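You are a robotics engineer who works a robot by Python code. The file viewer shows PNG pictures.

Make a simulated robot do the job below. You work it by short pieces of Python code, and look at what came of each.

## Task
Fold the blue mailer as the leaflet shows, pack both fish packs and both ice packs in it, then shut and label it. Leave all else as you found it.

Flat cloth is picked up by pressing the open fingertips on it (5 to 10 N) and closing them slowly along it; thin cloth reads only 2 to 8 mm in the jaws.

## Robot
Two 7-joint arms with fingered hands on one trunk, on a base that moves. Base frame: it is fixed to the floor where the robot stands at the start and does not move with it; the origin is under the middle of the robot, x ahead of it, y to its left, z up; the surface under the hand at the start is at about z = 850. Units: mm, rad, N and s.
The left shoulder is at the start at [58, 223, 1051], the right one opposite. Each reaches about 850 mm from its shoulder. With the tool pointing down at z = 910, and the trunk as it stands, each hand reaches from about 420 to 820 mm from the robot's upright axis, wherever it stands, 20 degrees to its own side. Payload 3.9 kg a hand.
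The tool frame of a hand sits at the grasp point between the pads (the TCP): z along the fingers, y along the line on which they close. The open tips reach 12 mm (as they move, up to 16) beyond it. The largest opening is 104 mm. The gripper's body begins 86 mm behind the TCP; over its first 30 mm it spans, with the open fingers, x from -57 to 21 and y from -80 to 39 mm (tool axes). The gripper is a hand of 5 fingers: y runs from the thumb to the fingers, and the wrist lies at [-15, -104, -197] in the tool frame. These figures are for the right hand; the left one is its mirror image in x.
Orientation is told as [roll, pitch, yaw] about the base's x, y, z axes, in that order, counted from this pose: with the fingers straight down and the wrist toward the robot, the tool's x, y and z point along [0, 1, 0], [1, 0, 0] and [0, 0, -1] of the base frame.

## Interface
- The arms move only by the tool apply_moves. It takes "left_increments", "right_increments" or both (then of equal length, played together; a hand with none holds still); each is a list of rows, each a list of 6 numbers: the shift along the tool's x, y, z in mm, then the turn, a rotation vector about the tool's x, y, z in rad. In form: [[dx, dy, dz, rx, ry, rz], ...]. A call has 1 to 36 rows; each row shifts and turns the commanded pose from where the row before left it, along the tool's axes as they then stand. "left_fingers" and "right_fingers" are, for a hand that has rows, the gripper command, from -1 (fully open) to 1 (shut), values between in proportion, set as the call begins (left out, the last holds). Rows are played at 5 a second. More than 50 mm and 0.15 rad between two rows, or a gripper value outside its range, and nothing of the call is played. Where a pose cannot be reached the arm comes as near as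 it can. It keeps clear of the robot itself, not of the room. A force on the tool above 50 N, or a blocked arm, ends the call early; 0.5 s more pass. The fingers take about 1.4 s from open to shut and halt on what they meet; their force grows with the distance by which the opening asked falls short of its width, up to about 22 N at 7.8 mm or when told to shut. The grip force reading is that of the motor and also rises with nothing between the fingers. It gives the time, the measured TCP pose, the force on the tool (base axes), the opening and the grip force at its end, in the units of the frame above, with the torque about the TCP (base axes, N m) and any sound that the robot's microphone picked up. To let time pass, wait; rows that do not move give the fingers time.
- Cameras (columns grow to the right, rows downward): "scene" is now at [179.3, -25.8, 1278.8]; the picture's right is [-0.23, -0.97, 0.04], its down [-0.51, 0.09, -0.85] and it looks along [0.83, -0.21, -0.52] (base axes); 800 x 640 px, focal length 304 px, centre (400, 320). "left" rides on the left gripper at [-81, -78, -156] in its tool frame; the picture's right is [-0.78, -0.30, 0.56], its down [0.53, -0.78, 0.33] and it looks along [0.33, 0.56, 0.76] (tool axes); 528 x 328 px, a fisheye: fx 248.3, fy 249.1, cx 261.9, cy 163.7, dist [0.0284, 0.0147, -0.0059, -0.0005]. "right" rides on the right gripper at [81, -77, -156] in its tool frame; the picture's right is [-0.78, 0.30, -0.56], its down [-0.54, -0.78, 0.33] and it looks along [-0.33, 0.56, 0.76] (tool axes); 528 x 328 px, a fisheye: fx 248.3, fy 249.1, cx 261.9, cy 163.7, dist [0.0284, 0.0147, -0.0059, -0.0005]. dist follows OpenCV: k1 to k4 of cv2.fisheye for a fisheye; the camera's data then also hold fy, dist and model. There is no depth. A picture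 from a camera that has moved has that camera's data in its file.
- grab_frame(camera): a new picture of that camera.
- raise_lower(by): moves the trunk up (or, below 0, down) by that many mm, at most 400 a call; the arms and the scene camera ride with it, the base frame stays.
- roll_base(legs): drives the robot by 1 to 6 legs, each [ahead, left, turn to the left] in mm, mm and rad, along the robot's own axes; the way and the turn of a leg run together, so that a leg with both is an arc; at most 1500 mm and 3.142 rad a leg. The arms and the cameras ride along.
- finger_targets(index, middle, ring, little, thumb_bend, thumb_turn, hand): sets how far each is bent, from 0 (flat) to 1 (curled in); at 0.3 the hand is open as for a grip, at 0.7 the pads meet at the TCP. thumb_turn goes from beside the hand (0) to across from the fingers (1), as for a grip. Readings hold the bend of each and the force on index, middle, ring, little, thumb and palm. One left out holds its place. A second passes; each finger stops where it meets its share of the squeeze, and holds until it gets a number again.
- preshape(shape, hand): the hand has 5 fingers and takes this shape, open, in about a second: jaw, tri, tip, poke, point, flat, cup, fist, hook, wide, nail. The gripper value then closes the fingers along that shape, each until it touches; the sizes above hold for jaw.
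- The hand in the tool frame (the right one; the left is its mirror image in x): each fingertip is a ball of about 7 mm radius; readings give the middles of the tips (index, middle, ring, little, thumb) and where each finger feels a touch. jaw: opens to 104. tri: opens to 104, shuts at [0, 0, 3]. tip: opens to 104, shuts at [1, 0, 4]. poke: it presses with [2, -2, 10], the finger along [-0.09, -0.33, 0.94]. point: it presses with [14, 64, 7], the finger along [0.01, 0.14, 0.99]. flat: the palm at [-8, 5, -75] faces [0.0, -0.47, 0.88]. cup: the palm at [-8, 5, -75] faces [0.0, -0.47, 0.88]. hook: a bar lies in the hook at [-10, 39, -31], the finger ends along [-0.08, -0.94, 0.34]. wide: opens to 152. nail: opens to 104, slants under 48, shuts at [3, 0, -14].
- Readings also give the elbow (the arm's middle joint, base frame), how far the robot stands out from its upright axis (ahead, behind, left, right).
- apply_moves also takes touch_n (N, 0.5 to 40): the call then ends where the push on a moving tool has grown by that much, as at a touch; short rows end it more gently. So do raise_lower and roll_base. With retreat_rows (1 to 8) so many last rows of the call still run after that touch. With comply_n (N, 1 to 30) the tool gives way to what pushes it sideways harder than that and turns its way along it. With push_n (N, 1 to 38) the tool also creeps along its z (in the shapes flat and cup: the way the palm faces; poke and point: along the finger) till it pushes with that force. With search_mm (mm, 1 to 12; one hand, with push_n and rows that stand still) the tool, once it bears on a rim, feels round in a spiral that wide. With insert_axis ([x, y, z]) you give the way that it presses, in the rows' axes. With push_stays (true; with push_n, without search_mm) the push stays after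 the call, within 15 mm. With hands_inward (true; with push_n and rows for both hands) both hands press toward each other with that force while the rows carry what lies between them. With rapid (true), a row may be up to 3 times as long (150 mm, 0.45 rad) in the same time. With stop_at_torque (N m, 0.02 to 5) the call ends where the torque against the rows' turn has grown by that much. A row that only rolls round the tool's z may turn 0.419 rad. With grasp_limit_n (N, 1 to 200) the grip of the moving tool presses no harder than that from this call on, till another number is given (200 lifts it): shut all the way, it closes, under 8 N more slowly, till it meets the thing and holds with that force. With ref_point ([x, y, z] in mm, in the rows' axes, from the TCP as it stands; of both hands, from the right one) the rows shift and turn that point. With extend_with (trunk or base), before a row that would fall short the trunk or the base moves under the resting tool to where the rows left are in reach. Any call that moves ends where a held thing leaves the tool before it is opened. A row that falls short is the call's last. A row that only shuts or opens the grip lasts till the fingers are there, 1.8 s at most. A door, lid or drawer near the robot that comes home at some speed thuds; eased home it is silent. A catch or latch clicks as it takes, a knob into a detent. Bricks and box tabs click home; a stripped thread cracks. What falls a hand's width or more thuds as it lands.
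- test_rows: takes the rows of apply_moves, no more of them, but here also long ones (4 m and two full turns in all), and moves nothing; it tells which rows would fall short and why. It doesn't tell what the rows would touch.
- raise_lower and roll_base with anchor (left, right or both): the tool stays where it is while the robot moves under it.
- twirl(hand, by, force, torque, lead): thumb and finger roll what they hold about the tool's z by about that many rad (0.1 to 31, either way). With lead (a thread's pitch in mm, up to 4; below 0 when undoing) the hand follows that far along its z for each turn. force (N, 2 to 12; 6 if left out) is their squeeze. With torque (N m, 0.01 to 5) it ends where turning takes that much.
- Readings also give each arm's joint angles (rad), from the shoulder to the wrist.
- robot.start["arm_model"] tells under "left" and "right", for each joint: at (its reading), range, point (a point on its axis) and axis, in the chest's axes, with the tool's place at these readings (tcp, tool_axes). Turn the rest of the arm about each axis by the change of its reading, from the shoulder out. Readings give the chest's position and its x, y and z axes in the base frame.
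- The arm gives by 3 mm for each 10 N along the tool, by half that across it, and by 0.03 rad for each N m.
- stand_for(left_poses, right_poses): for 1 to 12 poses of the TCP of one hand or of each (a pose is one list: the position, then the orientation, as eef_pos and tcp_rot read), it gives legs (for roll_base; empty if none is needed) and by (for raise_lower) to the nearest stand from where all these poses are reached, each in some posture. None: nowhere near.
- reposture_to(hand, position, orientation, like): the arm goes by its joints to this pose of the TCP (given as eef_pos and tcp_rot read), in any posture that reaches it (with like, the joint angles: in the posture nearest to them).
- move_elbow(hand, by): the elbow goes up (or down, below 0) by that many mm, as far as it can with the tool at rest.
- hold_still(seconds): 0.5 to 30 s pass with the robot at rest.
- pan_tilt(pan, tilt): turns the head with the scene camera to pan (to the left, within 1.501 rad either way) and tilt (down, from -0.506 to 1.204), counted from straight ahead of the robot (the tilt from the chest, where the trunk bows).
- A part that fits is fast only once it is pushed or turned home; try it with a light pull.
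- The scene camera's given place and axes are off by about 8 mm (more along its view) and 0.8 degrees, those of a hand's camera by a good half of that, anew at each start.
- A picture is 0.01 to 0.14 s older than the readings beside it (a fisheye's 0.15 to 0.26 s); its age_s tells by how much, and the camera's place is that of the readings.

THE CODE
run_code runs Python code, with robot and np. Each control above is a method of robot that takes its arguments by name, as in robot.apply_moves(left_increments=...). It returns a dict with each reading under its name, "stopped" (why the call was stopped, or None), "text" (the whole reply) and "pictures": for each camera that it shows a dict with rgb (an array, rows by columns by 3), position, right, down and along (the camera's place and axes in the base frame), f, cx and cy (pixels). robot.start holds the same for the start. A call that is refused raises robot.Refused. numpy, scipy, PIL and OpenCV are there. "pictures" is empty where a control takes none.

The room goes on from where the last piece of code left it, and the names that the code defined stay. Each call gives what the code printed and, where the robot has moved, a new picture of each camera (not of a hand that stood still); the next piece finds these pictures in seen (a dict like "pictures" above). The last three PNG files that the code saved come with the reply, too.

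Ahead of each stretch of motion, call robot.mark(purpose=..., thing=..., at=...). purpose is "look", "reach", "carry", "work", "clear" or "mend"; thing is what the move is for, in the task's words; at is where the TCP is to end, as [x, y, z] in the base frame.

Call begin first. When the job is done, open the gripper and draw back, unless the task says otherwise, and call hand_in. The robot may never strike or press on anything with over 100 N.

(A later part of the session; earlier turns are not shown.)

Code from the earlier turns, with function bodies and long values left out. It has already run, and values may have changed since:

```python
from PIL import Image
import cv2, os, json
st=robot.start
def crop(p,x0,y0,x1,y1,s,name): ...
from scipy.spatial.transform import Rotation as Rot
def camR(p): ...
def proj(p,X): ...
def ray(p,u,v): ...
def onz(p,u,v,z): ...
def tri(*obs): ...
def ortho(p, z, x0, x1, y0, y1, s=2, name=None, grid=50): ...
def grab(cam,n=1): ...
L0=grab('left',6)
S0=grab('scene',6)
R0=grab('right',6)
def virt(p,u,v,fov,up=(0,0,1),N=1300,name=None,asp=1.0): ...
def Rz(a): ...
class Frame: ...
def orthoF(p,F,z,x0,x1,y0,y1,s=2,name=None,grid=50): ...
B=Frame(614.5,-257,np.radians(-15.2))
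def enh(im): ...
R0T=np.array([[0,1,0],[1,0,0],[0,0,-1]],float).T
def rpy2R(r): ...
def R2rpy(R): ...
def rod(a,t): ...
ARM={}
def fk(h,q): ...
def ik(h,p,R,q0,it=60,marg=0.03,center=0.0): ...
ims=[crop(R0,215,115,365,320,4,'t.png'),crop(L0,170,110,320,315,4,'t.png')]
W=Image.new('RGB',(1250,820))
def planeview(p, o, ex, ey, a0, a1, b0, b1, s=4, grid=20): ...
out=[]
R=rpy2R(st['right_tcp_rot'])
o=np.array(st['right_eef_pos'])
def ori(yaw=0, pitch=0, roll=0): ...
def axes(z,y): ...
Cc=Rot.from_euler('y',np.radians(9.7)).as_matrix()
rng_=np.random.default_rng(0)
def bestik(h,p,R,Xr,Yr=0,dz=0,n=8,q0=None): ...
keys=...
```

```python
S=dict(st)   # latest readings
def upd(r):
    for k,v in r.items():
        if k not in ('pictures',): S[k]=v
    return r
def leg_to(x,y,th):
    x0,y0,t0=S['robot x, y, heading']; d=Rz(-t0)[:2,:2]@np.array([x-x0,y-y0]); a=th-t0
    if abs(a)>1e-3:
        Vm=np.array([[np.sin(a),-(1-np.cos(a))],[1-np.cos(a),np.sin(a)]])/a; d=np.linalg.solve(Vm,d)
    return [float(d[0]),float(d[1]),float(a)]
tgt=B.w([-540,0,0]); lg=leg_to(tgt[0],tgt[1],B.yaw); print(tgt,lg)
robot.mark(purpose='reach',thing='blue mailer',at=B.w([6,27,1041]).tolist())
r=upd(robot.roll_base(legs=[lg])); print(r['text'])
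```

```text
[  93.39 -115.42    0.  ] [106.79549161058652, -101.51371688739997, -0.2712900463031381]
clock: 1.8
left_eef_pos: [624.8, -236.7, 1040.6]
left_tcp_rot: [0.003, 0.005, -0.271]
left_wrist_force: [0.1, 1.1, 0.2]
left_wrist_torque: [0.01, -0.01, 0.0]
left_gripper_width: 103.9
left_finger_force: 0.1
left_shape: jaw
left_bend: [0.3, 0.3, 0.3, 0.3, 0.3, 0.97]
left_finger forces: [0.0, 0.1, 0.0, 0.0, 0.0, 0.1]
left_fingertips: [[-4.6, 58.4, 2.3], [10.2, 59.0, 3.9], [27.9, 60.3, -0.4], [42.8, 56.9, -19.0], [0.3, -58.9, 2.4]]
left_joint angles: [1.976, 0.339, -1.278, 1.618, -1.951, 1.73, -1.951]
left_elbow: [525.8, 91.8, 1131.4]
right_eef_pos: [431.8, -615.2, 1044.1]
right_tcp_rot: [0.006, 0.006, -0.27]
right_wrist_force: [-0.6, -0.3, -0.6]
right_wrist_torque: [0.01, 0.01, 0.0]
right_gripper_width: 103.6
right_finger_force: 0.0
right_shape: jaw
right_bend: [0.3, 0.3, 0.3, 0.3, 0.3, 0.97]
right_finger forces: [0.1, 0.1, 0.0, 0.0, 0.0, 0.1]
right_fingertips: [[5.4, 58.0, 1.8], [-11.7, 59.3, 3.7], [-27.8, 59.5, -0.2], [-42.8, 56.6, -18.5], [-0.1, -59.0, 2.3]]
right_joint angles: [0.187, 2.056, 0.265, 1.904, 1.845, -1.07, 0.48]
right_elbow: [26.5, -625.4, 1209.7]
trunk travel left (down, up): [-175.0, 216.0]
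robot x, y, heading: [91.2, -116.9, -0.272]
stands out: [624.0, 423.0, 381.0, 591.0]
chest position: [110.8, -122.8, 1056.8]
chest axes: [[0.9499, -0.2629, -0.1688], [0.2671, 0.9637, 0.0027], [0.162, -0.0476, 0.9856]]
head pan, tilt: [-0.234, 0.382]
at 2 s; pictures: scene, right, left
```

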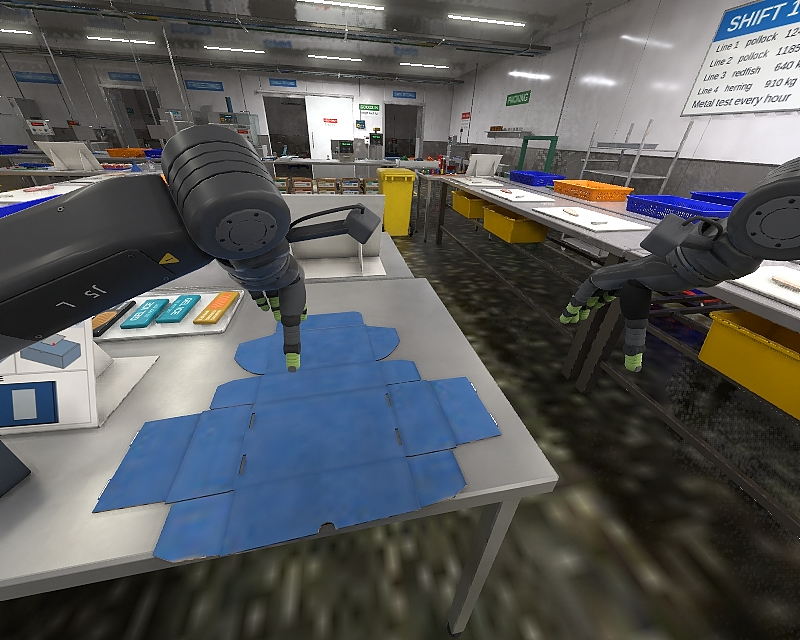

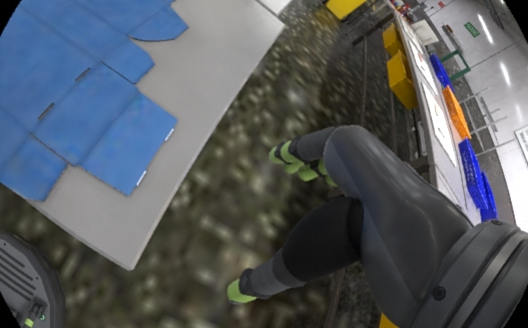

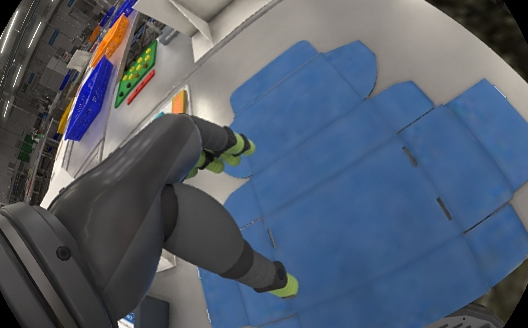

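```python
S1=grab('scene',3); L1=grab('left',3); R1=grab('right',3)
def pk1(w,u,v):
    u=u-w*(w@u); v=v-w*(w@v); return np.arctan2(w@np.cross(u,v),u@v)
def euler3(w1,w2,w3,R):
    u=w3; v=R@w3; c=w1@w2; den=c*c-1
    al=(c*(w2@u)-w1@v)/den; be=(c*(w1@v)-w2@u)/den; cr=np.cross(w1,w2)
    g2=(1-al*al-be*be-2*al*be*c)/(cr@cr)
    if g2<0: return []
    out=[]
    for s in (1,-1):
        z=al*w1+be*w2+s*np.sqrt(g2)*cr
        t2=pk1(w2,u,z); t1=pk1(w1,z,v); R3=(rod(w1,t1)@rod(w2,t2)).T@R
        e=np.cross(w3,w2); e/=np.linalg.norm(e)
        out.append((t1,t2,pk1(w3,e,R3@e)))
    return out
def wrapto(q,lo,hi):
    mid=(lo+hi)/2; return mid+(q-mid+np.pi)%(2*np.pi)-np.pi
for h,m in ARM.items():
    m['S']=m['pt'][1]; m['W']=m['pt'][5]; m['wt']=m['Rt'].T@(m['W']-m['tcp'])
    g=np.linspace(m['rng'][3,0],m['rng'][3,1],200)
    m['q4g']=g; m['dg']=np.array([np.linalg.norm(rod(m['ax'][3],a-m['at'][3])@(m['W']-m['pt'][3])+m['pt'][3]-m['S']) for a in g])
    print(h,m['dg'].max(),m['dg'].min(),g[m['dg'].argmax()])
def iks(h,pl,Rl,n=36):
    m=ARM[h]; W=pl+Rl@m['wt']; d=np.linalg.norm(W-m['S']); i0=m['dg'].argmax()
    if d>m['dg'][i0] or d<m['dg'][-1]: return []
    q4=np.interp(d,m['dg'][i0:][::-1],m['q4g'][i0:][::-1]); R4=rod(m['ax'][3],q4-m['at'][3])
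    w0=R4@(m['W']-m['pt'][3])+m['pt'][3]-m['S']; a=w0/np.linalg.norm(w0); b=(W-m['S'])/d
    cr=np.cross(a,b); Ra=rod(cr/(np.linalg.norm(cr)+1e-12),np.arctan2(np.linalg.norm(cr),a@b)); out=[]
    for ps in np.linspace(-np.pi,np.pi,n,endpoint=False):
        Rs=rod(b,ps)@Ra; el=Rs@(m['pt'][3]-m['S'])+m['S']
        Rw=(Rs@R4).T@Rl@m['Rt'].T
        for s3 in euler3(*m['ax'][:3],Rs):
            for w3 in euler3(*m['ax'][4:],Rw):
                q=np.r_[np.array(s3)+m['at'][:3],q4,np.array(w3)+m['at'][4:]]; q=wrapto(q,m['rng'][:,0],m['rng'][:,1])
                mg=np.minimum(q-m['rng'][:,0],m['rng'][:,1]-q).min()
                if mg>0: out.append((mg,q,el))
    return out
def best2(h,p,R,Xr,Yr=0,dz=0):
    cp=np.array([Xr+19,Yr,1056+dz]); sg=1 if h=='left' else -1
    o=[(mg,q,Cc@el+cp) for mg,q,el in iks(h,Cc.T@(np.array(p,float)-cp),Cc.T@R) if (Cc@el+cp)[2]>940 and sg*el[1]>200]
    return max(o,key=lambda t:t[0]) if o else None
for dz in (0,100,200):
    print('dz',dz)
    for h,p,R in keys:
        b=best2(h,p,R,-541,0,dz); print('  ',h,p,None if b is None else (round(b[0],2),b[1],b[2].round()))
```

```text
left 631.2145270409051 234.0150008751088 0.12208849246231154
right 631.1968766282714 233.9565923920903 0.12208849246231154
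dz 0
   left (30, 70, 855) (np.float64(0.86), array([ 1.6 ,  0.62, -1.36,  1.65,  1.31, -1.08,  0.26]), array([-208.,  399., 1014.]))
   right (-120, -70, 890) None
   right (0, -70, 915) (np.float64(0.65), array([ 2.04,  0.53, -1.74,  1.86,  1.18, -1.34,  1.4 ]), array([-204., -371., 1133.]))
   right (120, -185, 860) (np.float64(0.68), array([ 1.79,  0.5 , -1.8 ,  0.72, -0.57,  1.23,  1.76]), array([-188., -363., 1062.]))
   right (60, -90, 915) (np.float64(0.85), array([ 1.22,  0.88, -1.13,  1.67,  1.87, -0.35,  0.76]), array([-288., -464.,  948.]))
   right (130, -130, 915) (np.float64(0.64), array([ 1.87,  0.45, -1.87,  0.72, -0.69,  1.37, -1.4 ]), array([-182., -345., 1086.]))
   right (0, -280, 860) (np.float64(0.68), array([ 1.9 ,  0.95, -1.89,  1.24, -0.59,  1.28,  1.64]), array([-279., -476., 1077.]))
   left (0, 280, 860) (np.float64(0.67), array([ 1.74,  0.96, -1.62,  1.25, -0.75,  1.33,  1.73]), array([-281.,  482., 1049.]))
   right (0, -120, 900) (np.float64(0.77), array([ 1.86,  0.69, -1.62,  1.43, -0.98,  1.19,  2.23]), array([-221., -414., 1082.]))
   right (0, -120, 900) (np.float64(0.69), array([ 2.07,  0.5 , -1.87,  1.39,  2.09, -1.27, -0.77]), array([-201., -362., 1140.]))
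   right (-80, -120, 900) (np.float64(0.4), array([ 2.24,  0.9 , -2.01,  2.12,  1.53, -0.79,  0.49]), array([-288., -466., 1148.]))
dz 100
   left (30, 70, 855) (np.float64(0.91), array([ 1.29,  0.58, -1.23,  1.61,  1.09, -1.03,  0.19]), array([-225.,  388., 1032.]))
   right (-120, -70, 890) (np.float64(0.12), array([ 1.59,  0.46, -2.35,  2.39, -0.46, -1.88,  2.07]), array([-190., -355., 1092.]))
   right (0, -70, 915) (np.float64(0.64), array([ 1.91,  0.51, -1.9 ,  1.88,  0.97, -1.21,  1.56]), array([-192., -363., 1194.]))
   right (120, -185, 860) (np.float64(0.55), array([ 1.62,  0.44, -1.84,  0.59, -0.5 ,  1.17,  1.58]), array([-182., -343., 1110.]))
   right (60, -90, 915) (np.float64(0.99), array([ 0.84,  0.71, -0.8 ,  1.52,  1.85, -0.46,  0.43]), array([-313., -424.,  957.]))
   right (130, -130, 915) (np.float64(0.64), array([ 1.72,  0.41, -1.92,  0.67, -0.64,  1.25, -1.53]), array([-177., -336., 1137.]))
   right (0, -280, 860) (np.float64(0.79), array([ 1.57,  0.92, -1.67,  1.16, -0.71,  1.22,  1.55]), array([-273., -470., 1113.]))
   left (0, 280, 860) (np.float64(0.78), array([ 1.53,  0.92, -1.59,  1.17, -0.77,  1.23,  1.58]), array([-275.,  473., 1104.]))
   right (0, -120, 900) (np.float64(0.87), array([ 1.6 ,  0.69, -1.52,  1.43,  1.99, -1.11, -0.97]), array([-221., -414., 1115.]))
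   right (0, -120, 900) (np.float64(0.76), array([ 1.83,  0.52, -1.8 ,  1.41,  1.88, -1.17, -0.75]), array([-191., -367., 1172.]))
   right (-80, -120, 900) (np.float64(0.4), array([ 1.88,  0.91, -1.92,  2.11,  1.16, -0.75,  0.6 ]), array([-270., -469., 1173.]))
dz 200
   left (30, 70, 855) (np.float64(0.95), array([ 1.26,  0.55, -1.47,  1.46,  1.06, -0.74,  0.2 ]), array([-226.,  379., 1118.]))
   right (-120, -70, 890) (np.float64(0.41), array([ 1.06,  0.62, -2.04,  2.1 , -0.82, -1.58,  1.91]), array([-274., -397., 1070.]))
   right (0, -70, 915) (np.float64(0.73), array([ 1.47,  0.52, -1.67,  1.79,  0.63, -1.27,  1.46]), array([-201., -366., 1170.]))
   right (120, -185, 860) None
   right (60, -90, 915) (np.float64(0.87), array([ 0.63,  0.46, -0.52,  1.26,  1.87, -0.62,  0.04]), array([-336., -360.,  993.]))
   right (130, -130, 915) (np.float64(0.27), array([ 1.46, -0.04,  1.62,  0.3 , -0.93, -1.5 ,  1.18]), array([-169., -229., 1158.]))
   right (0, -280, 860) (np.float64(0.85), array([ 1.38,  0.8 , -1.68,  0.96, -0.66,  1.16,  1.34]), array([-258., -443., 1164.]))
   left (0, 280, 860) (np.float64(0.82), array([ 1.32,  0.81, -1.53,  0.97, -0.78,  1.19,  1.39]), array([-264.,  447., 1151.]))
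   right (0, -120, 900) (np.float64(0.95), array([ 1.47,  0.64, -1.61,  1.32, -1.14,  0.95,  2.02]), array([-219., -400., 1176.]))
   right (0, -120, 900) (np.float64(0.85), array([ 1.57,  0.49, -1.71,  1.33,  1.69, -1.1 , -0.79]), array([-191., -359., 1198.]))
   right (-80, -120, 900) (np.float64(0.51), array([ 1.7 ,  0.84, -2.04,  2.  ,  0.83, -0.58,  0.78]), array([-253., -453., 1232.]))
at 2 s; pictures: none, as the robot has not moved
```

```python
from scipy.optimize import least_squares
from scipy.ndimage import map_coordinates
CAL={'scene':np.zeros(6),'left':np.zeros(6),'right':np.zeros(6)}
def cal(p,cam,c=None):
    c=CAL[cam] if c is None else c
    q=dict(p); Rm=camR(p); u,s_,vt=np.linalg.svd(Rm); Rm=u@vt
    q['position']=np.array(p['position'])+c[:3]@Rm
    Rn=Rot.from_rotvec(c[3:]).as_matrix().T@Rm
    q['right'],q['down'],q['along']=Rn; return q
def blue(p):
    f=p['rgb'].astype(np.float32); return f[...,2]-f[...,0]
def outline(D):
    a,e,s,f,d,t,g=D; P=[];N=[]
    def seg(p0,p1,n,k):
        for sg in (1,-1):
            for u in np.linspace(0,1,k):
                p=np.array(p0)*(1-u)+np.array(p1)*u; P.append([p[0],sg*p[1]]); N.append([n[0],sg*n[1]])
    seg((-a,20),(-a,115),(-1,0),8); seg((-135,e),(-92,e),(0,1),5); seg((-s,222),(-s,288),(-1,0),6); seg((-15,f),(15,f),(0,1),5)
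    seg((s,222),(s,288),(1,0),6); seg((95,e),(135,e),(0,1),5); seg((243,d),(280,d),(0,1),5); seg((332,t),(372,t),(0,1),4); seg((g,10),(g,90),(1,0),6)
    return np.array(P),np.array(N,float)
views=[('scene',S0),('left',L0),('right',R0),('scene',S1),('left',L1),('right',R1)]
x0=np.r_[614.5,-257,np.radians(-15.2),852, 162,201,76,296,188,110,391, np.zeros(18)]
def unpack(x): return Frame(*x[:3]),x[3],x[4:11],{c:x[11+6*i:17+6*i] for i,c in enumerate(('scene','left','right'))}
x=x0.copy()
thumbs=[]
for it in range(4):
    F,z,D,cs=unpack(x); P,N=outline(D); obs=[]
    for vi,(cam,p) in enumerate(views):
        q=cal(p,cam,cs[cam]); bl=blue(p); Hh,Ww=bl.shape
        a=proj(q,F.w(np.c_[P,np.full(len(P),z)])); T=np.c_[-N[:,1],N[:,0]]
        b=proj(q,F.w(np.c_[P+T,np.full(len(P),z)])); c=proj(q,F.w(np.c_[P+N,np.full(len(P),z)]))
        for i in range(len(P)):
            if not(8<a[i,0]<Ww-8 and 8<a[i,1]<Hh-8): continue
            t=b[i]-a[i]; t/=np.linalg.norm(t); n=np.array([-t[1],t[0]]); n*=np.sign(n@(c[i]-a[i]))
            w=7 if it==0 else 4
            ss=np.linspace(-w,w,8*w+1); pts=a[i]+ss[:,None]*n; v=map_coordinates(bl,[pts[:,1]-.5,pts[:,0]-.5],order=1)
            hi=v[:4].mean(); lo=v[-4:].mean()
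            if hi<55 or abs(lo)>22: continue
            k=np.where(v<(hi+lo)/2)[0][0]; s=np.interp((hi+lo)/2,[v[k],v[k-1]],[ss[k],ss[k-1]])
            obs.append((vi,i,*(a[i]+s*n),*n))
    obs=np.array(obs)
    def res(x):
        F,z,D,cs=unpack(x); P,N=outline(D); X=F.w(np.c_[P,np.full(len(P),z)]); out=[]
        for vi,(cam,p) in enumerate(views):
            o=obs[obs[:,0]==vi]; a=proj(cal(p,cam,cs[cam]),X[o[:,1].astype(int)]); out.append(((a-o[:,2:4])*o[:,4:6]).sum(1)/0.7)
        out.append(cs['scene']/[5,5,8,.01,.01,.01]); out+= [cs[c]/[3,3,4,.006,.006,.006] for c in('left','right')]; out.append([(z-852)/3])
        return np.concatenate(out)
    sol=least_squares(res,x,loss='soft_l1',x_scale='jac'); x=sol.x
    print(len(obs),np.std(sol.fun),x[:11],np.degrees(x[2]))
for c,v in unpack(x)[3].items(): print(c,v[:3],np.degrees(v[3:]))
print(np.sqrt(np.diag(np.linalg.inv(sol.jac.T@sol.jac)))[:11])
```

```text
402 0.9598829657576513 [ 614.62 -256.61   -0.27  853.23  161.2   198.9    75.29  294.17  187.47  110.19  391.32] -15.530974706368847
401 0.4702531670893537 [ 614.22 -256.68   -0.27  853.37  161.01  198.84   75.11  293.83  187.35  110.24  390.27] -15.514914551453138
400 0.47213463396949745 [ 614.2  -256.68   -0.27  853.38  161.    198.83   75.09  293.81  187.34  110.21  390.25] -15.514011688499304
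400 0.47219650258777024 [ 614.2  -256.68   -0.27  853.38  161.    198.83   75.09  293.81  187.34  110.21  390.25] -15.513970003909366
scene [ 3.1  -2.66 -2.47] [ 0.19 -0.08  0.21]
left [ 2.84 -1.47  1.85] [-0.23 -0.09 -0.34]
right [-2.12 -1.26  0.68] [-0.    0.05  0.  ]
[3.13 2.64 0.   2.31 0.62 0.68 0.33 1.01 0.73 0.59 1.99]
at 2 s; pictures: none, as the robot has not moved
```

```python
F,zb,D,cs=unpack(x); B=F; CAL.update(cs); ZT=851.0
CMD={}
def meas(h): return np.array(S[h+'_eef_pos'],float),rpy2R(S[h+'_tcp_rot'])
def sync(*hs):
    for h in hs or ('left','right'): CMD[h]=meas(h)
def toB(p,R): return B.l(p),B.R.T@R
def toW(p,R): return B.w(p),B.R@R
def cur(h): return toB(*CMD[h])
def mB(h): return toB(*meas(h))
def ypr(R):
    a=Rot.from_matrix(R@R0T.T).as_euler('ZYX',degrees=True); return np.array([a[0],-a[1],a[2]])
def tipsB(h):
    p,R=mB(h); return np.array(S[h+'_fingertips'])@R.T+p
def slerp(Ra,Rb,t): return Ra@Rot.from_rotvec(Rot.from_matrix(Ra.T@Rb).as_rotvec()*t).as_matrix()
def incs(start,poses):
    p,R=start; out=[]
    for q,Q in poses:
        out.append([float(v) for v in np.r_[R.T@(q-p),Rot.from_matrix(R.T@Q).as_rotvec()]]); p,R=q,Q
    return out
def dense(start,way,k=30):
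    pts=[start]+[(np.array(p,float),R) for p,R in way]; out=[pts[0]]
    for (p,R),(q,Q) in zip(pts[:-1],pts[1:]):
        for t in np.arange(1,k+1)/k: out.append((p+(q-p)*t,slerp(R,Q,t)))
    return out
def resample(d,step=35,astep=0.12,n=None,ease=True):
    c=np.r_[0,np.cumsum([max(np.linalg.norm(b[0]-a[0])/step,Rot.from_matrix(a[1].T@b[1]).magnitude()/astep,1e-6) for a,b in zip(d[:-1],d[1:])])]
    if n is None: n=max(1,int(np.ceil(c[-1]+(1 if ease and c[-1]>1.5 else 0))))
    w=np.ones(n)
    if ease and n>=3: w[0]=w[-1]=.5
    out=[]
    for s in np.cumsum(w)/w.sum()*c[-1]:
        i=min(np.searchsorted(c,s,'right')-1,len(d)-2); t=min(1,(s-c[i])/(c[i+1]-c[i]))
        out.append((d[i][0]+(d[i+1][0]-d[i][0])*t,slerp(d[i][1],d[i+1][1],t)))
    return out
def path(h,way,step=35,astep=0.12,n=None,start=None,ease=True):
    return resample(dense(start or cur(h),way),step,astep,n,ease)
def rowsarg(left,right):
    n=max(len(left or []),len(right or [])); kw={}; fin={}
    for h,ps in (('left',left),('right',right)):
        if ps:
            ps=list(ps)+[ps[-1]]*(n-len(ps)); kw[h+'_increments']=incs(cur(h),ps); fin[h]=ps[-1]
    return kw,fin
def test(left=None,right=None):
    kw,_=rowsarg(left,right); r=robot.test_rows(**kw); print(r['text'][:900]); return r
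def show(*hs):
    for h in hs or ('left','right'):
        p,R=mB(h); c,Rc=cur(h)
        print(h,'pos',p.round(1),'ypr',ypr(R).round(1),'err',(p-c).round(1),round(np.degrees(Rot.from_matrix(R.T@Rc).magnitude()),1),'F',(np.array(S[h+'_wrist_force'])@B.R).round(1),'w',S[h+'_gripper_width'],'ff',S[h+'_finger forces'],'q',np.round(S[h+'_joint angles'],2))
KNOWN=None
def extra(r):
    for l in r['text'].split('\n'):
        k=l.split(':')[0]
        if k not in st and not l.startswith('at '): print('  >',l)
def go(left=None,right=None,quiet=False,**opt):
    kw,fin=rowsarg(left,right); r=upd(robot.apply_moves(**kw,**opt))
    for h in fin:
        if r['stopped'] or 'push_n' in opt or 'comply_n' in opt: sync(h)
        else: CMD[h]=toW(*fin[h])
    if not quiet:
        print('t',r['clock'],'stopped:',r['stopped']); extra(r); show(*fin)
    return r
def mark(purpose,thing,atB): robot.mark(purpose=purpose,thing=thing,at=[float(v) for v in B.w(atB)])
def G(cam,n=1): return cal(grab(cam,n),cam)
mark('reach','blue mailer',(6,27,1141))
r=upd(robot.raise_lower(by=100)); extra(r)
r=upd(robot.pan_tilt(pan=0.0,tilt=0.68)); print(r['text']); sync(); show()
```

```text
clock: 4.8
left_eef_pos: [624.8, -235.6, 1139.6]
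left_tcp_rot: [0.003, -0.001, -0.271]
left_wrist_force: [0.3, -0.3, -0.4]
left_wrist_torque: [0.02, -0.01, 0.02]
left_gripper_width: 103.9
left_finger_force: 0.1
left_shape: jaw
left_bend: [0.3, 0.3, 0.3, 0.3, 0.3, 0.97]
left_finger forces: [0.0, 0.0, 0.0, 0.1, 0.1, 0.0]
left_fingertips: [[-4.6, 58.4, 2.3], [10.2, 59.0, 3.9], [27.9, 60.3, -0.4], [42.8, 56.9, -19.0], [0.3, -58.9, 2.4]]
left_joint angles: [1.932, 0.328, -1.433, 1.499, -1.888, 1.574, -1.995]
left_elbow: [488.0, 98.6, 1258.0]
right_eef_pos: [432.0, -614.0, 1144.6]
right_tcp_rot: [0.004, 0.005, -0.269]
right_wrist_force: [-0.7, 0.0, -1.3]
right_wrist_torque: [0.03, 0.0, 0.03]
right_gripper_width: 103.6
right_finger_force: 0.0
right_shape: jaw
right_bend: [0.3, 0.3, 0.3, 0.3, 0.3, 0.97]
right_finger forces: [0.0, 0.0, 0.1, 0.0, 0.0, 0.0]
right_fingertips: [[5.4, 58.0, 1.8], [-11.7, 59.3, 3.7], [-27.8, 59.5, -0.2], [-42.8, 56.6, -18.5], [-0.1, -59.0, 2.3]]
right_joint angles: [-0.122, 2.08, 0.387, 1.81, 1.833, -1.031, 0.466]
right_elbow: [26.4, -618.2, 1321.4]
trunk travel left (down, up): [-275.0, 116.0]
robot x, y, heading: [91.2, -116.9, -0.272]
stands out: [623.0, 381.0, 376.0, 584.0]
chest position: [77.7, -112.0, 1161.4]
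chest axes: [[0.9625, -0.2666, -0.0513], [0.267, 0.9637, 0.0016], [0.049, -0.0152, 0.9987]]
head pan, tilt: [0.0, 0.681]
left pos [   4.6   23.1 1139.6] ypr [-0.   0.1  0.2] err [0. 0. 0.] 0.0 F [ 0.4 -0.2 -0.4] w 103.9 ff [0.0, 0.0, 0.0, 0.1, 0.1, 0.0] q [ 1.93  0.33 -1.43  1.5  -1.89  1.57 -2.  ]
right pos [ -80.  -393.  1144.6] ypr [ 0.1 -0.3  0.2] err [0. 0. 0.] 0.0 F [-0.7 -0.2 -1.3] w 103.6 ff [0.0, 0.0, 0.1, 0.0, 0.0, 0.0] q [-0.12  2.08  0.39  1.81  1.83 -1.03  0.47]
at 5 s; pictures: scene, right, left
```

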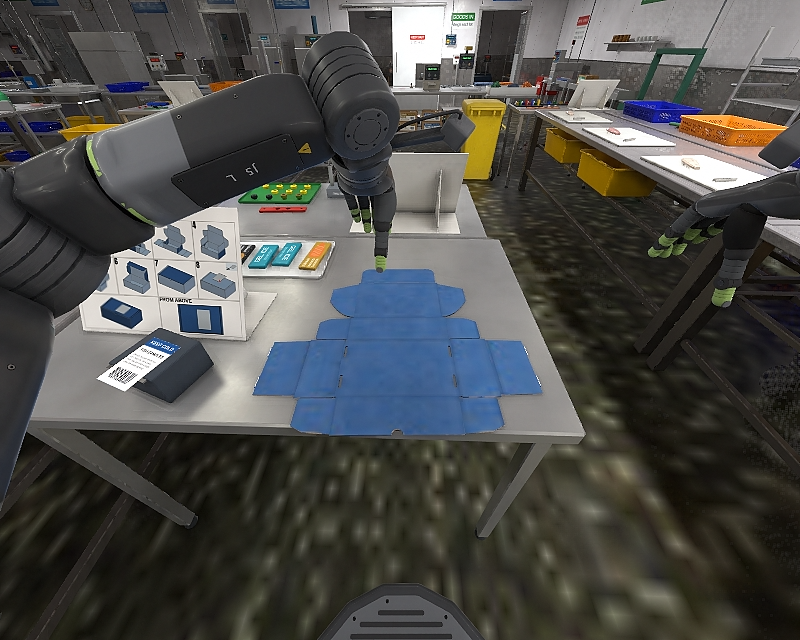

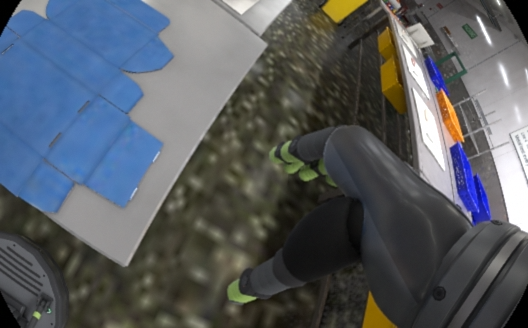

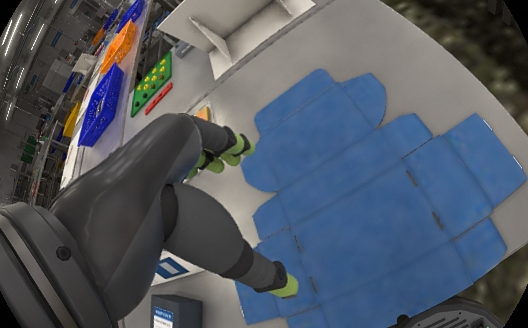

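```python
S2=grab('scene',3); L2=grab('left',3); R2=grab('right',3)
views=views+[('scene',S2),('left',L2),('right',R2)]
def refit(x,zfix=None):
  for it in range(3):
    F,z,D,cs=unpack(x); P,N=outline(D); obs=[]
    for vi,(cam,p) in enumerate(views):
        q=cal(p,cam,cs[cam]); bl=blue(p); Hh,Ww=bl.shape
        a=proj(q,F.w(np.c_[P,np.full(len(P),z)])); T=np.c_[-N[:,1],N[:,0]]
        b=proj(q,F.w(np.c_[P+T,np.full(len(P),z)])); c=proj(q,F.w(np.c_[P+N,np.full(len(P),z)]))
        for i in range(len(P)):
            if not(8<a[i,0]<Ww-8 and 8<a[i,1]<Hh-8): continue
            t=b[i]-a[i]; t/=np.linalg.norm(t); n=np.array([-t[1],t[0]]); n*=np.sign(n@(c[i]-a[i])); w=4
            ss=np.linspace(-w,w,8*w+1); pts=a[i]+ss[:,None]*n; v=map_coordinates(bl,[pts[:,1]-.5,pts[:,0]-.5],order=1)
            hi=v[:4].mean(); lo=v[-4:].mean()
            if hi<55 or abs(lo)>22: continue
            k=np.where(v<(hi+lo)/2)[0][0]; s=np.interp((hi+lo)/2,[v[k],v[k-1]],[ss[k],ss[k-1]])
            obs.append((vi,i,*(a[i]+s*n),*n))
    obs=np.array(obs)
    def res(x):
        F,z,D,cs=unpack(x); P,N=outline(D); X=F.w(np.c_[P,np.full(len(P),z)]); out=[]
        for vi,(cam,p) in enumerate(views):
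            o=obs[obs[:,0]==vi]; a=proj(cal(p,cam,cs[cam]),X[o[:,1].astype(int)]); out.append(((a-o[:,2:4])*o[:,4:6]).sum(1)/0.7)
        out.append(cs['scene']/[5,5,8,.01,.01,.01]); out+= [cs[c]/[3,3,4,.006,.006,.006] for c in('left','right')]; out.append([(z-852)/3] if zfix is None else [(z-zfix)/.3])
        return np.concatenate(out)
    sol=least_squares(res,x,loss='soft_l1',x_scale='jac'); x=sol.x
  print(len(obs),np.std(sol.fun),x[:11],np.degrees(x[2]))
  for c,v in unpack(x)[3].items(): print(c,v[:3],np.degrees(v[3:]))
  return x
x=refit(x); xfit=x; F,zb,D,cs=unpack(x); B=F; CAL.update(cs)
a=enh(orthoF(cal(R0,'right'),B,851,-190,-110,-260,260,3,grid=20)); b=enh(orthoF(cal(L0,'left'),B,851,-190,-110,-260,260,3,grid=20)); c=enh(orthoF(cal(S2,'scene'),B,851,-190,-110,-260,260,3,grid=20))
Image.fromarray(np.vstack([a,b,c])).save('a.png')
def chestB():
    C=np.array(S['chest axes']).T; u,s_,vt=np.linalg.svd(C); return toB(np.array(S['chest position']),u@vt)
def sols(h,p,R,n=36,br=-1):
    cp,C=chestB(); sg=1 if h=='left' else -1
    o=[(mg,q,C@el+cp) for mg,q,el in iks(h,C.T@(np.array(p,float)-cp),C.T@R,n) if (C@el+cp)[2]>960 and sg*el[1]>200 and (br==0 or q[5]*br>0)]
    return sorted(o,key=lambda t:-t[0])
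print(chestB())
for h,p,R in keys+[('left',(30,70,900),ori(-60,0)),('right',(-142,-40,860),ori(30,25)),('right',(-142,-40,860),ori(45,25))]:
    o=sols(h,p,R); print(h,p,ypr(R).round(),[(round(b[0],2),b[1],b[2].round()) for b in o[:1]])
```

```text
618 0.5746658782705306 [ 616.45 -255.55   -0.27  851.81  161.21  198.89   75.3   293.96  187.47  110.49  391.47] -15.51263316684225
scene [ 1.27 -1.96 -0.98] [ 0.23 -0.09  0.22]
left [-0.44 -1.06  5.6 ] [-0.09  0.32 -0.38]
right [-4.43 -2.23  2.31] [0.11 0.24 0.07]
(array([-557.52,   -5.77, 1161.4 ]), array([[ 1.  , -0.  ,  0.05],
       [ 0.  ,  1.  , -0.  ],
       [-0.05,  0.  ,  1.  ]]))
left (30, 70, 855) [-45.  -0.   0.] [(np.float64(0.95), array([ 1.32,  0.55, -1.44,  1.43,  1.25, -0.87,  0.11]), array([-242.,  373., 1076.]))]
right (-120, -70, 890) [10. 45.  0.] [(np.float64(0.23), array([ 1.49,  0.47, -2.32,  2.28, -0.42, -1.75,  2.1 ]), array([-225., -363., 1108.]))]
right (0, -70, 915) [ 0. -0.  0.] [(np.float64(0.72), array([ 1.59,  0.49, -1.68,  1.72,  0.89, -1.28,  1.37]), array([-221., -363., 1148.]))]
right (120, -185, 860) [80. 10.  0.] []
right (60, -90, 915) [ 0. -0. 73.] [(np.float64(0.76), array([ 0.86,  0.66, -0.95,  1.34,  2.11, -0.43,  0.22]), array([-316., -415.,  983.]))]
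right (130, -130, 915) [-90. -73.   0.] []
right (0, -280, 860) [90. 10.  0.] [(np.float64(0.62), array([ 1.26,  0.77, -1.27,  0.94,  2.17, -1.38, -1.56]), array([-284., -441., 1077.]))]
left (0, 280, 860) [-90.  10.   0.] [(np.float64(0.62), array([ 1.27,  0.77, -1.3 ,  0.91,  2.19, -1.39, -1.59]), array([-284.,  434., 1080.]))]
right (0, -120, 900) [90. -0.  0.] [(np.float64(0.82), array([ 1.42,  0.58, -1.43,  1.23,  1.95, -1.18, -1.05]), array([-239., -389., 1107.]))]
right (0, -120, 900) [ 90. -20.   0.] [(np.float64(0.77), array([ 1.63,  0.43, -1.72,  1.21,  1.85, -1.24, -0.85]), array([-213., -346., 1160.]))]
right (-80, -120, 900) [45. -0.  0.] [(np.float64(0.54), array([ 1.66,  0.85, -1.83,  1.97,  1.21, -0.75,  0.49]), array([-289., -461., 1165.]))]
left (30, 70, 900) [-60.  -0.   0.] [(np.float64(0.95), array([ 1.51,  0.55, -1.59,  1.35,  1.68, -0.85, -0.31]), array([-231.,  372., 1127.]))]
right (-142, -40, 860) [30. 25. -0.] [(np.float64(0.22), array([ 1.67,  0.56, -2.32,  2.29, -0.17, -1.14,  1.99]), array([-234., -389., 1161.]))]
right (-142, -40, 860) [45. 25.  0.] [(np.float64(0.28), array([ 1.52,  0.79, -2.11,  2.23, -0.19, -0.69,  1.65]), array([-279., -449., 1126.]))]
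at 5 s; pictures: a.png
```

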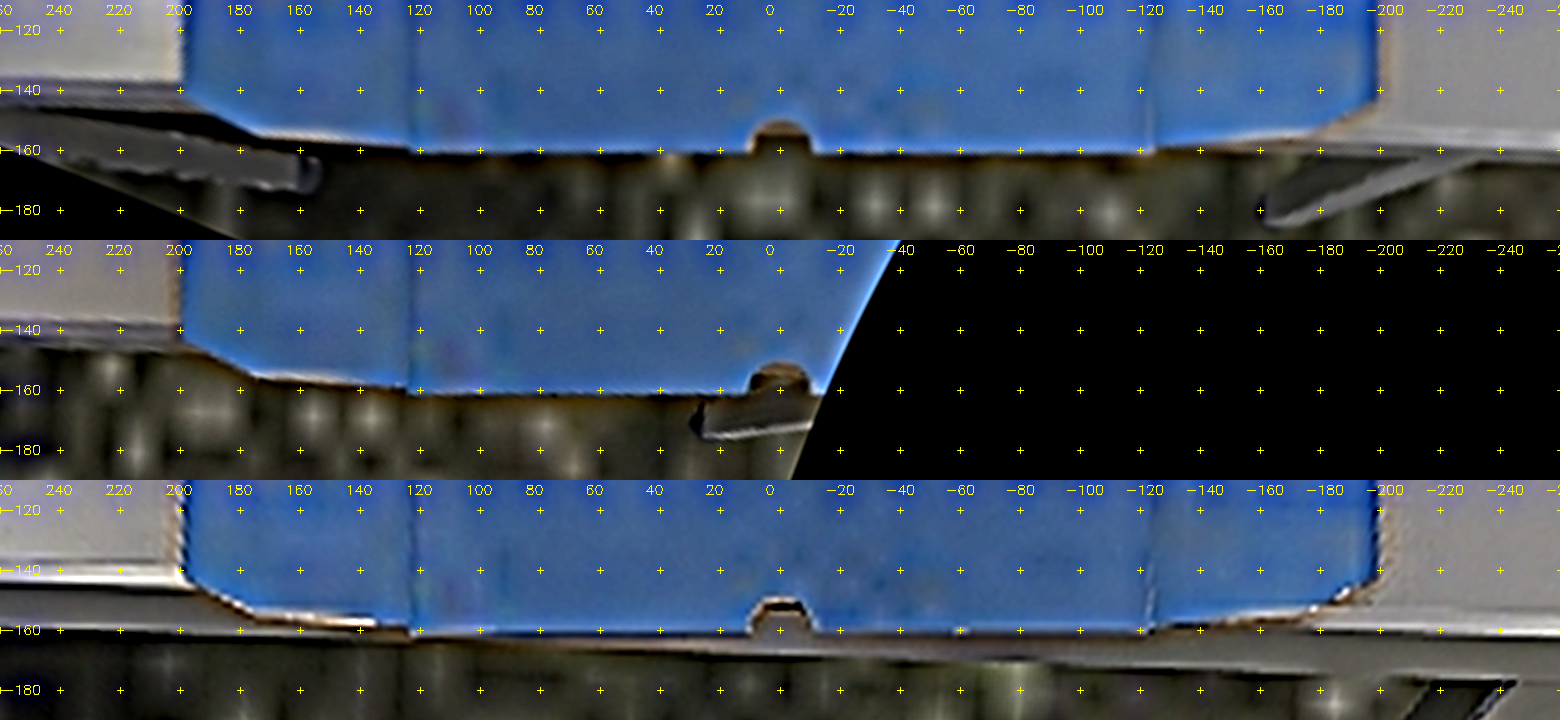

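```python
def fkB(h,q):
    cp,C=chestB(); x,R,P,A=fk(h,q); return C@x+cp,C@R,P@C.T+cp
def simjoint(h,q0,q1,n=10):
    sg=1 if h=='right' else -1
    for t in np.linspace(0,1,n+1):
        x,R,P=fkB(h,np.array(q0)*(1-t)+np.array(q1)*t)
        print(round(t,1),x.round(),'z',R[:,2].round(1),'wr',P[5].round(),'el',P[3].round(),'cam',(x+R@[81*sg,-77,-156]).round())
for nm,h,p,R in [('L pre','left',(-160,80,930),ori(-35,20)),('L lift','left',(-145,75,855),ori(-35,25)),('L end','left',(-30,70,915),ori(-35,0)),('R pre','right',(20,-70,920),ori(60,0))]:
    o=sols(h,p,R,72); print(nm)
    for b in o[:12:3]: print('   ',round(b[0],2),b[1],b[2].round())
qL=sols('left',(-160,80,930),ori(-35,20),72)[0][1]; qR=sols('right',(20,-70,920),ori(60,0),72)[0][1]
simjoint('left',S['left_joint angles'],qL); simjoint('right',S['right_joint angles'],qR)
test(right=path('right',[((20,-70,920),ori(60,0))]));
test(left=path('left',[((-160,80,930),ori(-35,20)),((-145,75,855),ori(-35,25))]));
```

```text
L pre
    0.05 [ 0.6   0.84 -0.81  2.47  0.49 -1.16  0.67] [-386.  452.  971.]
    0.05 [ 0.92  0.97 -1.17  2.47  0.44 -1.05  0.92] [-360.  478. 1037.]
    0.05 [ 1.35  1.01 -1.64  2.47  0.35 -0.95  1.2 ] [-335.  485. 1107.]
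    0.05 [ 1.76  0.94 -2.09  2.47  0.22 -0.88  1.51] [-312.  473. 1178.]
L lift
    0.21 [ 0.48  0.87 -0.97  2.31  0.16 -0.82  0.78] [-417.  459.  961.]
    0.21 [ 0.83  0.96 -1.38  2.31  0.01 -0.8   1.12] [-374.  477. 1018.]
    0.21 [ 1.23  0.96 -1.83  2.31 -0.14 -0.82  1.46] [-332.  475. 1077.]
    0.21 [ 1.56  0.85 -2.22  2.31 -0.27 -0.87  1.79] [-293.  455. 1135.]
L end
    0.71 [ 1.13  0.59 -1.07  1.81  0.94 -1.27  0.45] [-267.  388. 1035.]
    0.71 [ 1.36  0.66 -1.38  1.81  1.04 -1.09  0.58] [-257.  405. 1093.]
    0.71 [ 1.61  0.67 -1.71  1.81  1.13 -0.9   0.7 ] [-250.  406. 1154.]
    0.65 [ 1.77  0.64 -1.92  1.81  1.18 -0.77  0.77] [-247.  398. 1194.]
R pre
    0.96 [ 1.51  0.56 -1.54  1.41  1.63 -0.9  -0.24] [-232. -383. 1130.]
    0.93 [ 1.33  0.53 -1.24  1.41  1.44 -1.08 -0.25] [-237. -375. 1081.]
    0.82 [ 1.64  0.55 -1.74  1.41  1.77 -0.79 -0.26] [-230. -381. 1163.]
    0.72 [ 1.7   0.54 -1.84  1.41  1.85 -0.73 -0.28] [-228. -378. 1179.]
0.0 [   2.   23. 1143.] z [ 0.  0. -1.] wr [-103.   38. 1340.] el [-219.  306. 1259.] cam [ -75.  -58. 1299.]
0.1 [ -51.  -58. 1112.] z [-0.2 -0.5 -0.9] wr [-105.   51. 1300.] el [-213.  322. 1219.] cam [ -83.  -55. 1301.]
0.2 [-107. -114. 1129.] z [-0.4 -0.8 -0.5] wr [-111.   65. 1262.] el [-214.  338. 1179.] cam [ -74.  -30. 1298.]
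0.3 [-141. -136. 1175.] z [-0.4 -0.9  0.1] wr [-122.   81. 1228.] el [-221.  354. 1140.] cam [ -57.    7. 1272.]
0.4 [-141. -125. 1223.] z [-0.2 -0.8  0.5] wr [-137.   97. 1196.] el [-233.  369. 1104.] cam [ -47.   42. 1219.]
0.5 [-112.  -92. 1246.] z [ 0.3 -0.6  0.7] wr [-155.  113. 1167.] el [-250.  384. 1070.] cam [ -60.   66. 1151.]
0.6 [ -73.  -49. 1229.] z [ 0.7 -0.4  0.6] wr [-177.  129. 1142.] el [-272.  399. 1040.] cam [-100.   78. 1087.]
0.7 [ -46.   -7. 1173.] z [ 0.9 -0.3  0.2] wr [-201.  145. 1121.] el [-297.  413. 1015.] cam [-160.   80. 1045.]
0.8 [ -49.   27. 1093.] z [ 0.9 -0.2 -0.3] wr [-228.  160. 1103.] el [-326.  426.  995.] cam [-223.   80. 1032.]
0.9 [ -87.   55. 1005.] z [ 0.7 -0.2 -0.7] wr [-257.  175. 1089.] el [-356.  440.  980.] cam [-275.   81. 1038.]
1.0 [-160.   80.  930.] z [ 0.3 -0.2 -0.9] wr [-287.  187. 1080.] el [-386.  452.  971.] cam [-309.   86. 1050.]
0.0 [ -84. -393. 1148.] z [-0.  0. -1.] wr [-188. -409. 1345.] el [-472. -509. 1321.] cam [-160. -313. 1304.]
0.1 [ -94. -448. 1123.] z [ 0.   0.1 -1. ] wr [-204. -475. 1316.] el [-499. -533. 1278.] cam [-169. -377. 1285.]
0.2 [ -98. -477. 1082.] z [ 0.   0.2 -1. ] wr [-211. -520. 1270.] el [-510. -548. 1229.] cam [-173. -421. 1250.]
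0.3 [ -92. -478. 1034.] z [ 0.   0.3 -1. ] wr [-204. -541. 1217.] el [-505. -554. 1179.] cam [-169. -440. 1206.]
0.4 [ -76. -451.  987.] z [ 0.   0.4 -0.9] wr [-183. -537. 1164.] el [-484. -552. 1133.] cam [-155. -432. 1161.]
0.5 [ -53. -401.  949.] z [-0.   0.4 -0.9] wr [-150. -508. 1121.] el [-450. -542. 1096.] cam [-134. -401. 1123.]
0.6 [ -29. -335.  924.] z [-0.1  0.4 -0.9] wr [-111. -458. 1092.] el [-407. -523. 1073.] cam [-112. -350. 1097.]
0.7 [  -8. -260.  912.] z [-0.1  0.4 -0.9] wr [ -74. -393. 1080.] el [-358. -496. 1064.] cam [ -94. -287. 1082.]
0.8 [   6. -186.  910.] z [-0.1  0.3 -0.9] wr [ -44. -318. 1083.] el [-310. -464. 1072.] cam [ -84. -218. 1076.]
0.9 [  14. -121.  913.] z [-0.1  0.2 -1. ] wr [ -26. -241. 1097.] el [-266. -426. 1095.] cam [ -83. -152. 1076.]
1.0 [ 20. -70. 920.] z [-0. -0. -1.] wr [ -19. -168. 1117.] el [-232. -383. 1130.] cam [ -89.  -96. 1076.]
right hand would fall short: row 12, 13 (row 12: joint 1, 2 at its end (1 is at the shoulder); short by 29.0 mm and 0.07 rad; another posture of the arm reaches the last pose; with extend_with the robot looks for a place from which the rows are in reach)
right fingertips at the last pose, as now bent (base frame): [[654.0, -282.0, 919.0], [666.0, -293.0, 918.0], [678.0, -306.0, 922.0], [687.0, -318.0, 941.0], [574.0, -368.0, 920.0]]
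every row is in reach
left fingertips at the last pose, as now bent (base frame): [[525.0, -189.0, 879.0], [539.0, -179.0, 879.0], [552.0, -168.0, 883.0], [557.0, -150.0, 899.0], [462.0, -103.0, 831.0]]
at 5 s; pictures: scene
```

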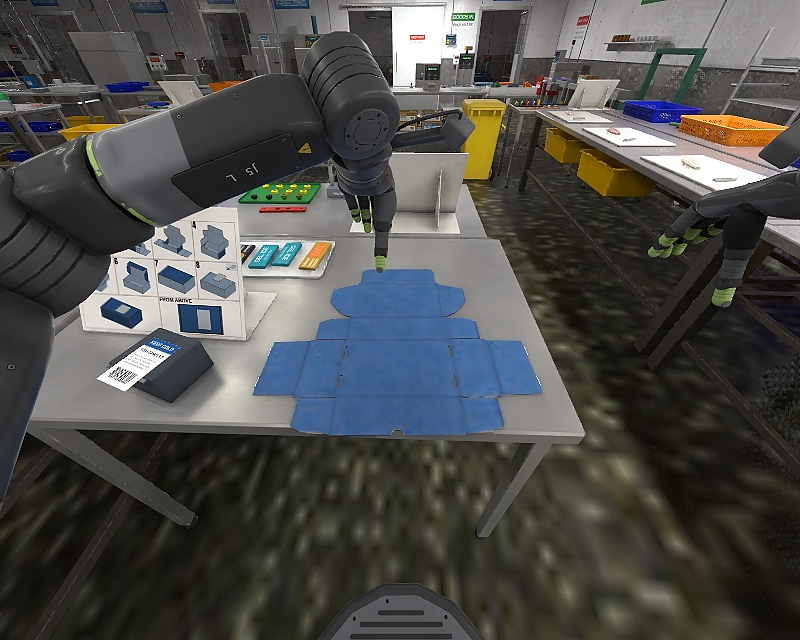

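```python
def repost(h,p,R,like=None):
    pw,Rw=toW(np.array(p,float),R); kw={} if like is None else dict(like=[float(v) for v in like])
    r=upd(robot.reposture_to(hand=h,position=pw.tolist(),orientation=R2rpy(Rw).tolist(),**kw)); CMD[h]=(pw,Rw)
    print('t',r['clock'],'stopped:',r['stopped']); extra(r); show(h); return r
pL=(-145,78,925); RL=ori(-40,18)
o=sols('left',pL,RL,72); qL=min(o,key=lambda b:abs(b[2][2]-1100)+200*(b[1][1]>1.5))[1]; print(qL)
mark('reach','front wall of the blue mailer',pL)
try:
    repost('left',pL,RL,qL)
except robot.Refused as e: print('refused',e)
```

```text
[ 1.3   1.   -1.55  2.37  0.52 -0.84  0.99]
t 9.4 stopped: None
left pos [-144.6   77.3  925.3] ypr [-39.9  17.9   0.1] err [ 0.4 -0.7  0.3] 0.2 F [-1.   0.6  0.1] w 103.9 ff [0.0, 0.1, 0.0, 0.0, 0.1, 0.0] q [ 1.27  1.   -1.51  2.37  0.53 -0.86  0.97]
at 9 s; pictures: scene, left
```

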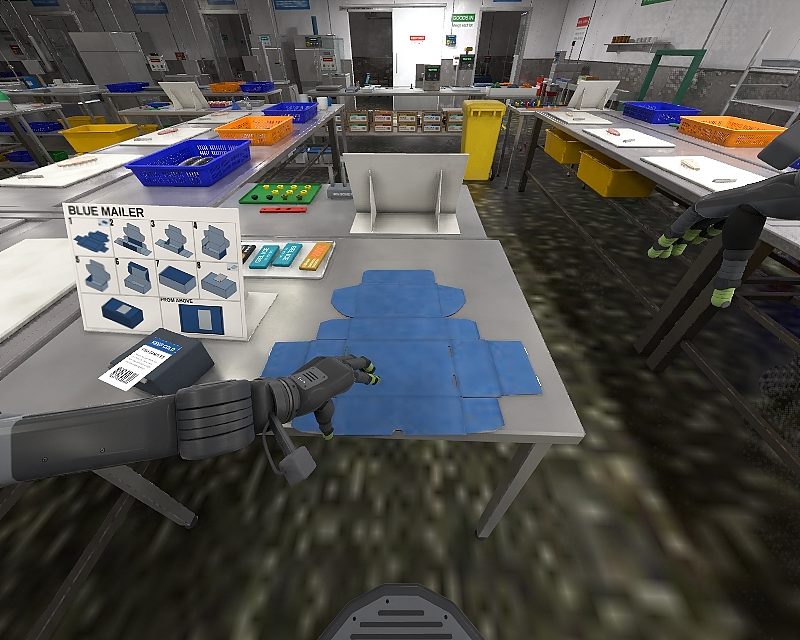

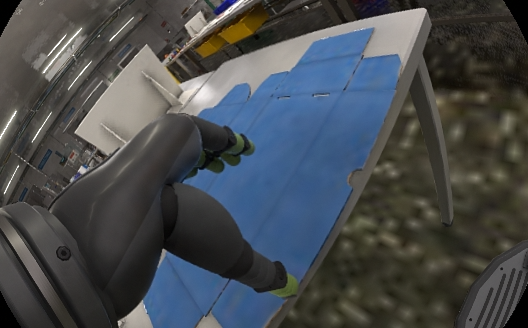

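```python
S3=grab('scene',8); L3=grab('left',3)
src=np.array([(61,203),(238,207),(247,340),(83,332)],np.float32)-.5
H=cv2.getPerspectiveTransform(src,np.array([(0,0),(1500,0),(1500,1200),(0,1200)],np.float32))
Image.fromarray(cv2.warpPerspective(S3['rgb'],H,(1500,1200),flags=cv2.INTER_LANCZOS4)).save('a.png')
pR=(25,-70,915); RR=ori(60,0)
qR=sols('right',pR,RR,72)[0][1]
mark('reach','base of the blue mailer',(25,-70,863))
repost('right',pR,RR,qR)
r=go(right=path('right',[((25,-70,875),RR)],step=12),right_fingers=0.6)
r=go(right=path('right',[((25,-70,855),RR)],step=3,ease=False),touch_n=5)
print(tipsB('right'))
```

```text
t 13.8 stopped: None
right pos [ 24.5 -70.1 915.6] ypr [60.1 -0.  -0.1] err [-0.5 -0.1  0.6] 0.2 F [-0.5  0.1  1.1] w 103.6 ff [0.1, 0.1, 0.1, 0.0, 0.1, 0.0] q [ 1.46  0.55 -1.46  1.4   1.58 -0.94 -0.26]
t 15.3 stopped: None
  > right joints allow a turn about the tool's z of: [2.967, -1.047]
right pos [ 24.7 -70.3 873.4] ypr [60.1 -0.  -0.1] err [-0.3 -0.3 -1.6] 0.2 F [0.1 0.2 0.5] w 22.8 ff [0.0, 0.0, 0.0, 0.0, 0.1, 0.0] q [ 1.39  0.54 -1.47  1.37  1.55 -0.88 -0.29]
t 17.1 stopped: stopped in row 6 (right hand): the force on the tool changed by as much as was asked; the commanded pose now lies on the row's line, as far along as the tool got
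  > right_touch: [-, -, -, -, [3.7, -21.3, 13.2]]
  > right joints allow a turn about the tool's z of: [2.967, -1.047]
  > stopped in row 6 (right hand): the force on the tool changed by as much as was asked; the commanded pose now lies on the row's line, as far along as the tool got
right pos [ 25.  -71.4 864.7] ypr [60.1 -0.  -0.1] err [0. 0. 0.] 0.0 F [-0.3  1.1  0.4] w 21.4 ff [0.0, 0.0, 0.1, 0.0, 0.6, 0.0] q [ 1.39  0.54 -1.49  1.36  1.56 -0.86 -0.29]
[[ 27.96 -53.42 860.99]
 [ 42.46 -61.51 860.81]
 [ 57.83 -68.26 864.43]
 [ 72.43 -75.14 875.94]
 [ 15.53 -87.34 861.1 ]]
at 17 s; pictures: scene, right, a.png
```

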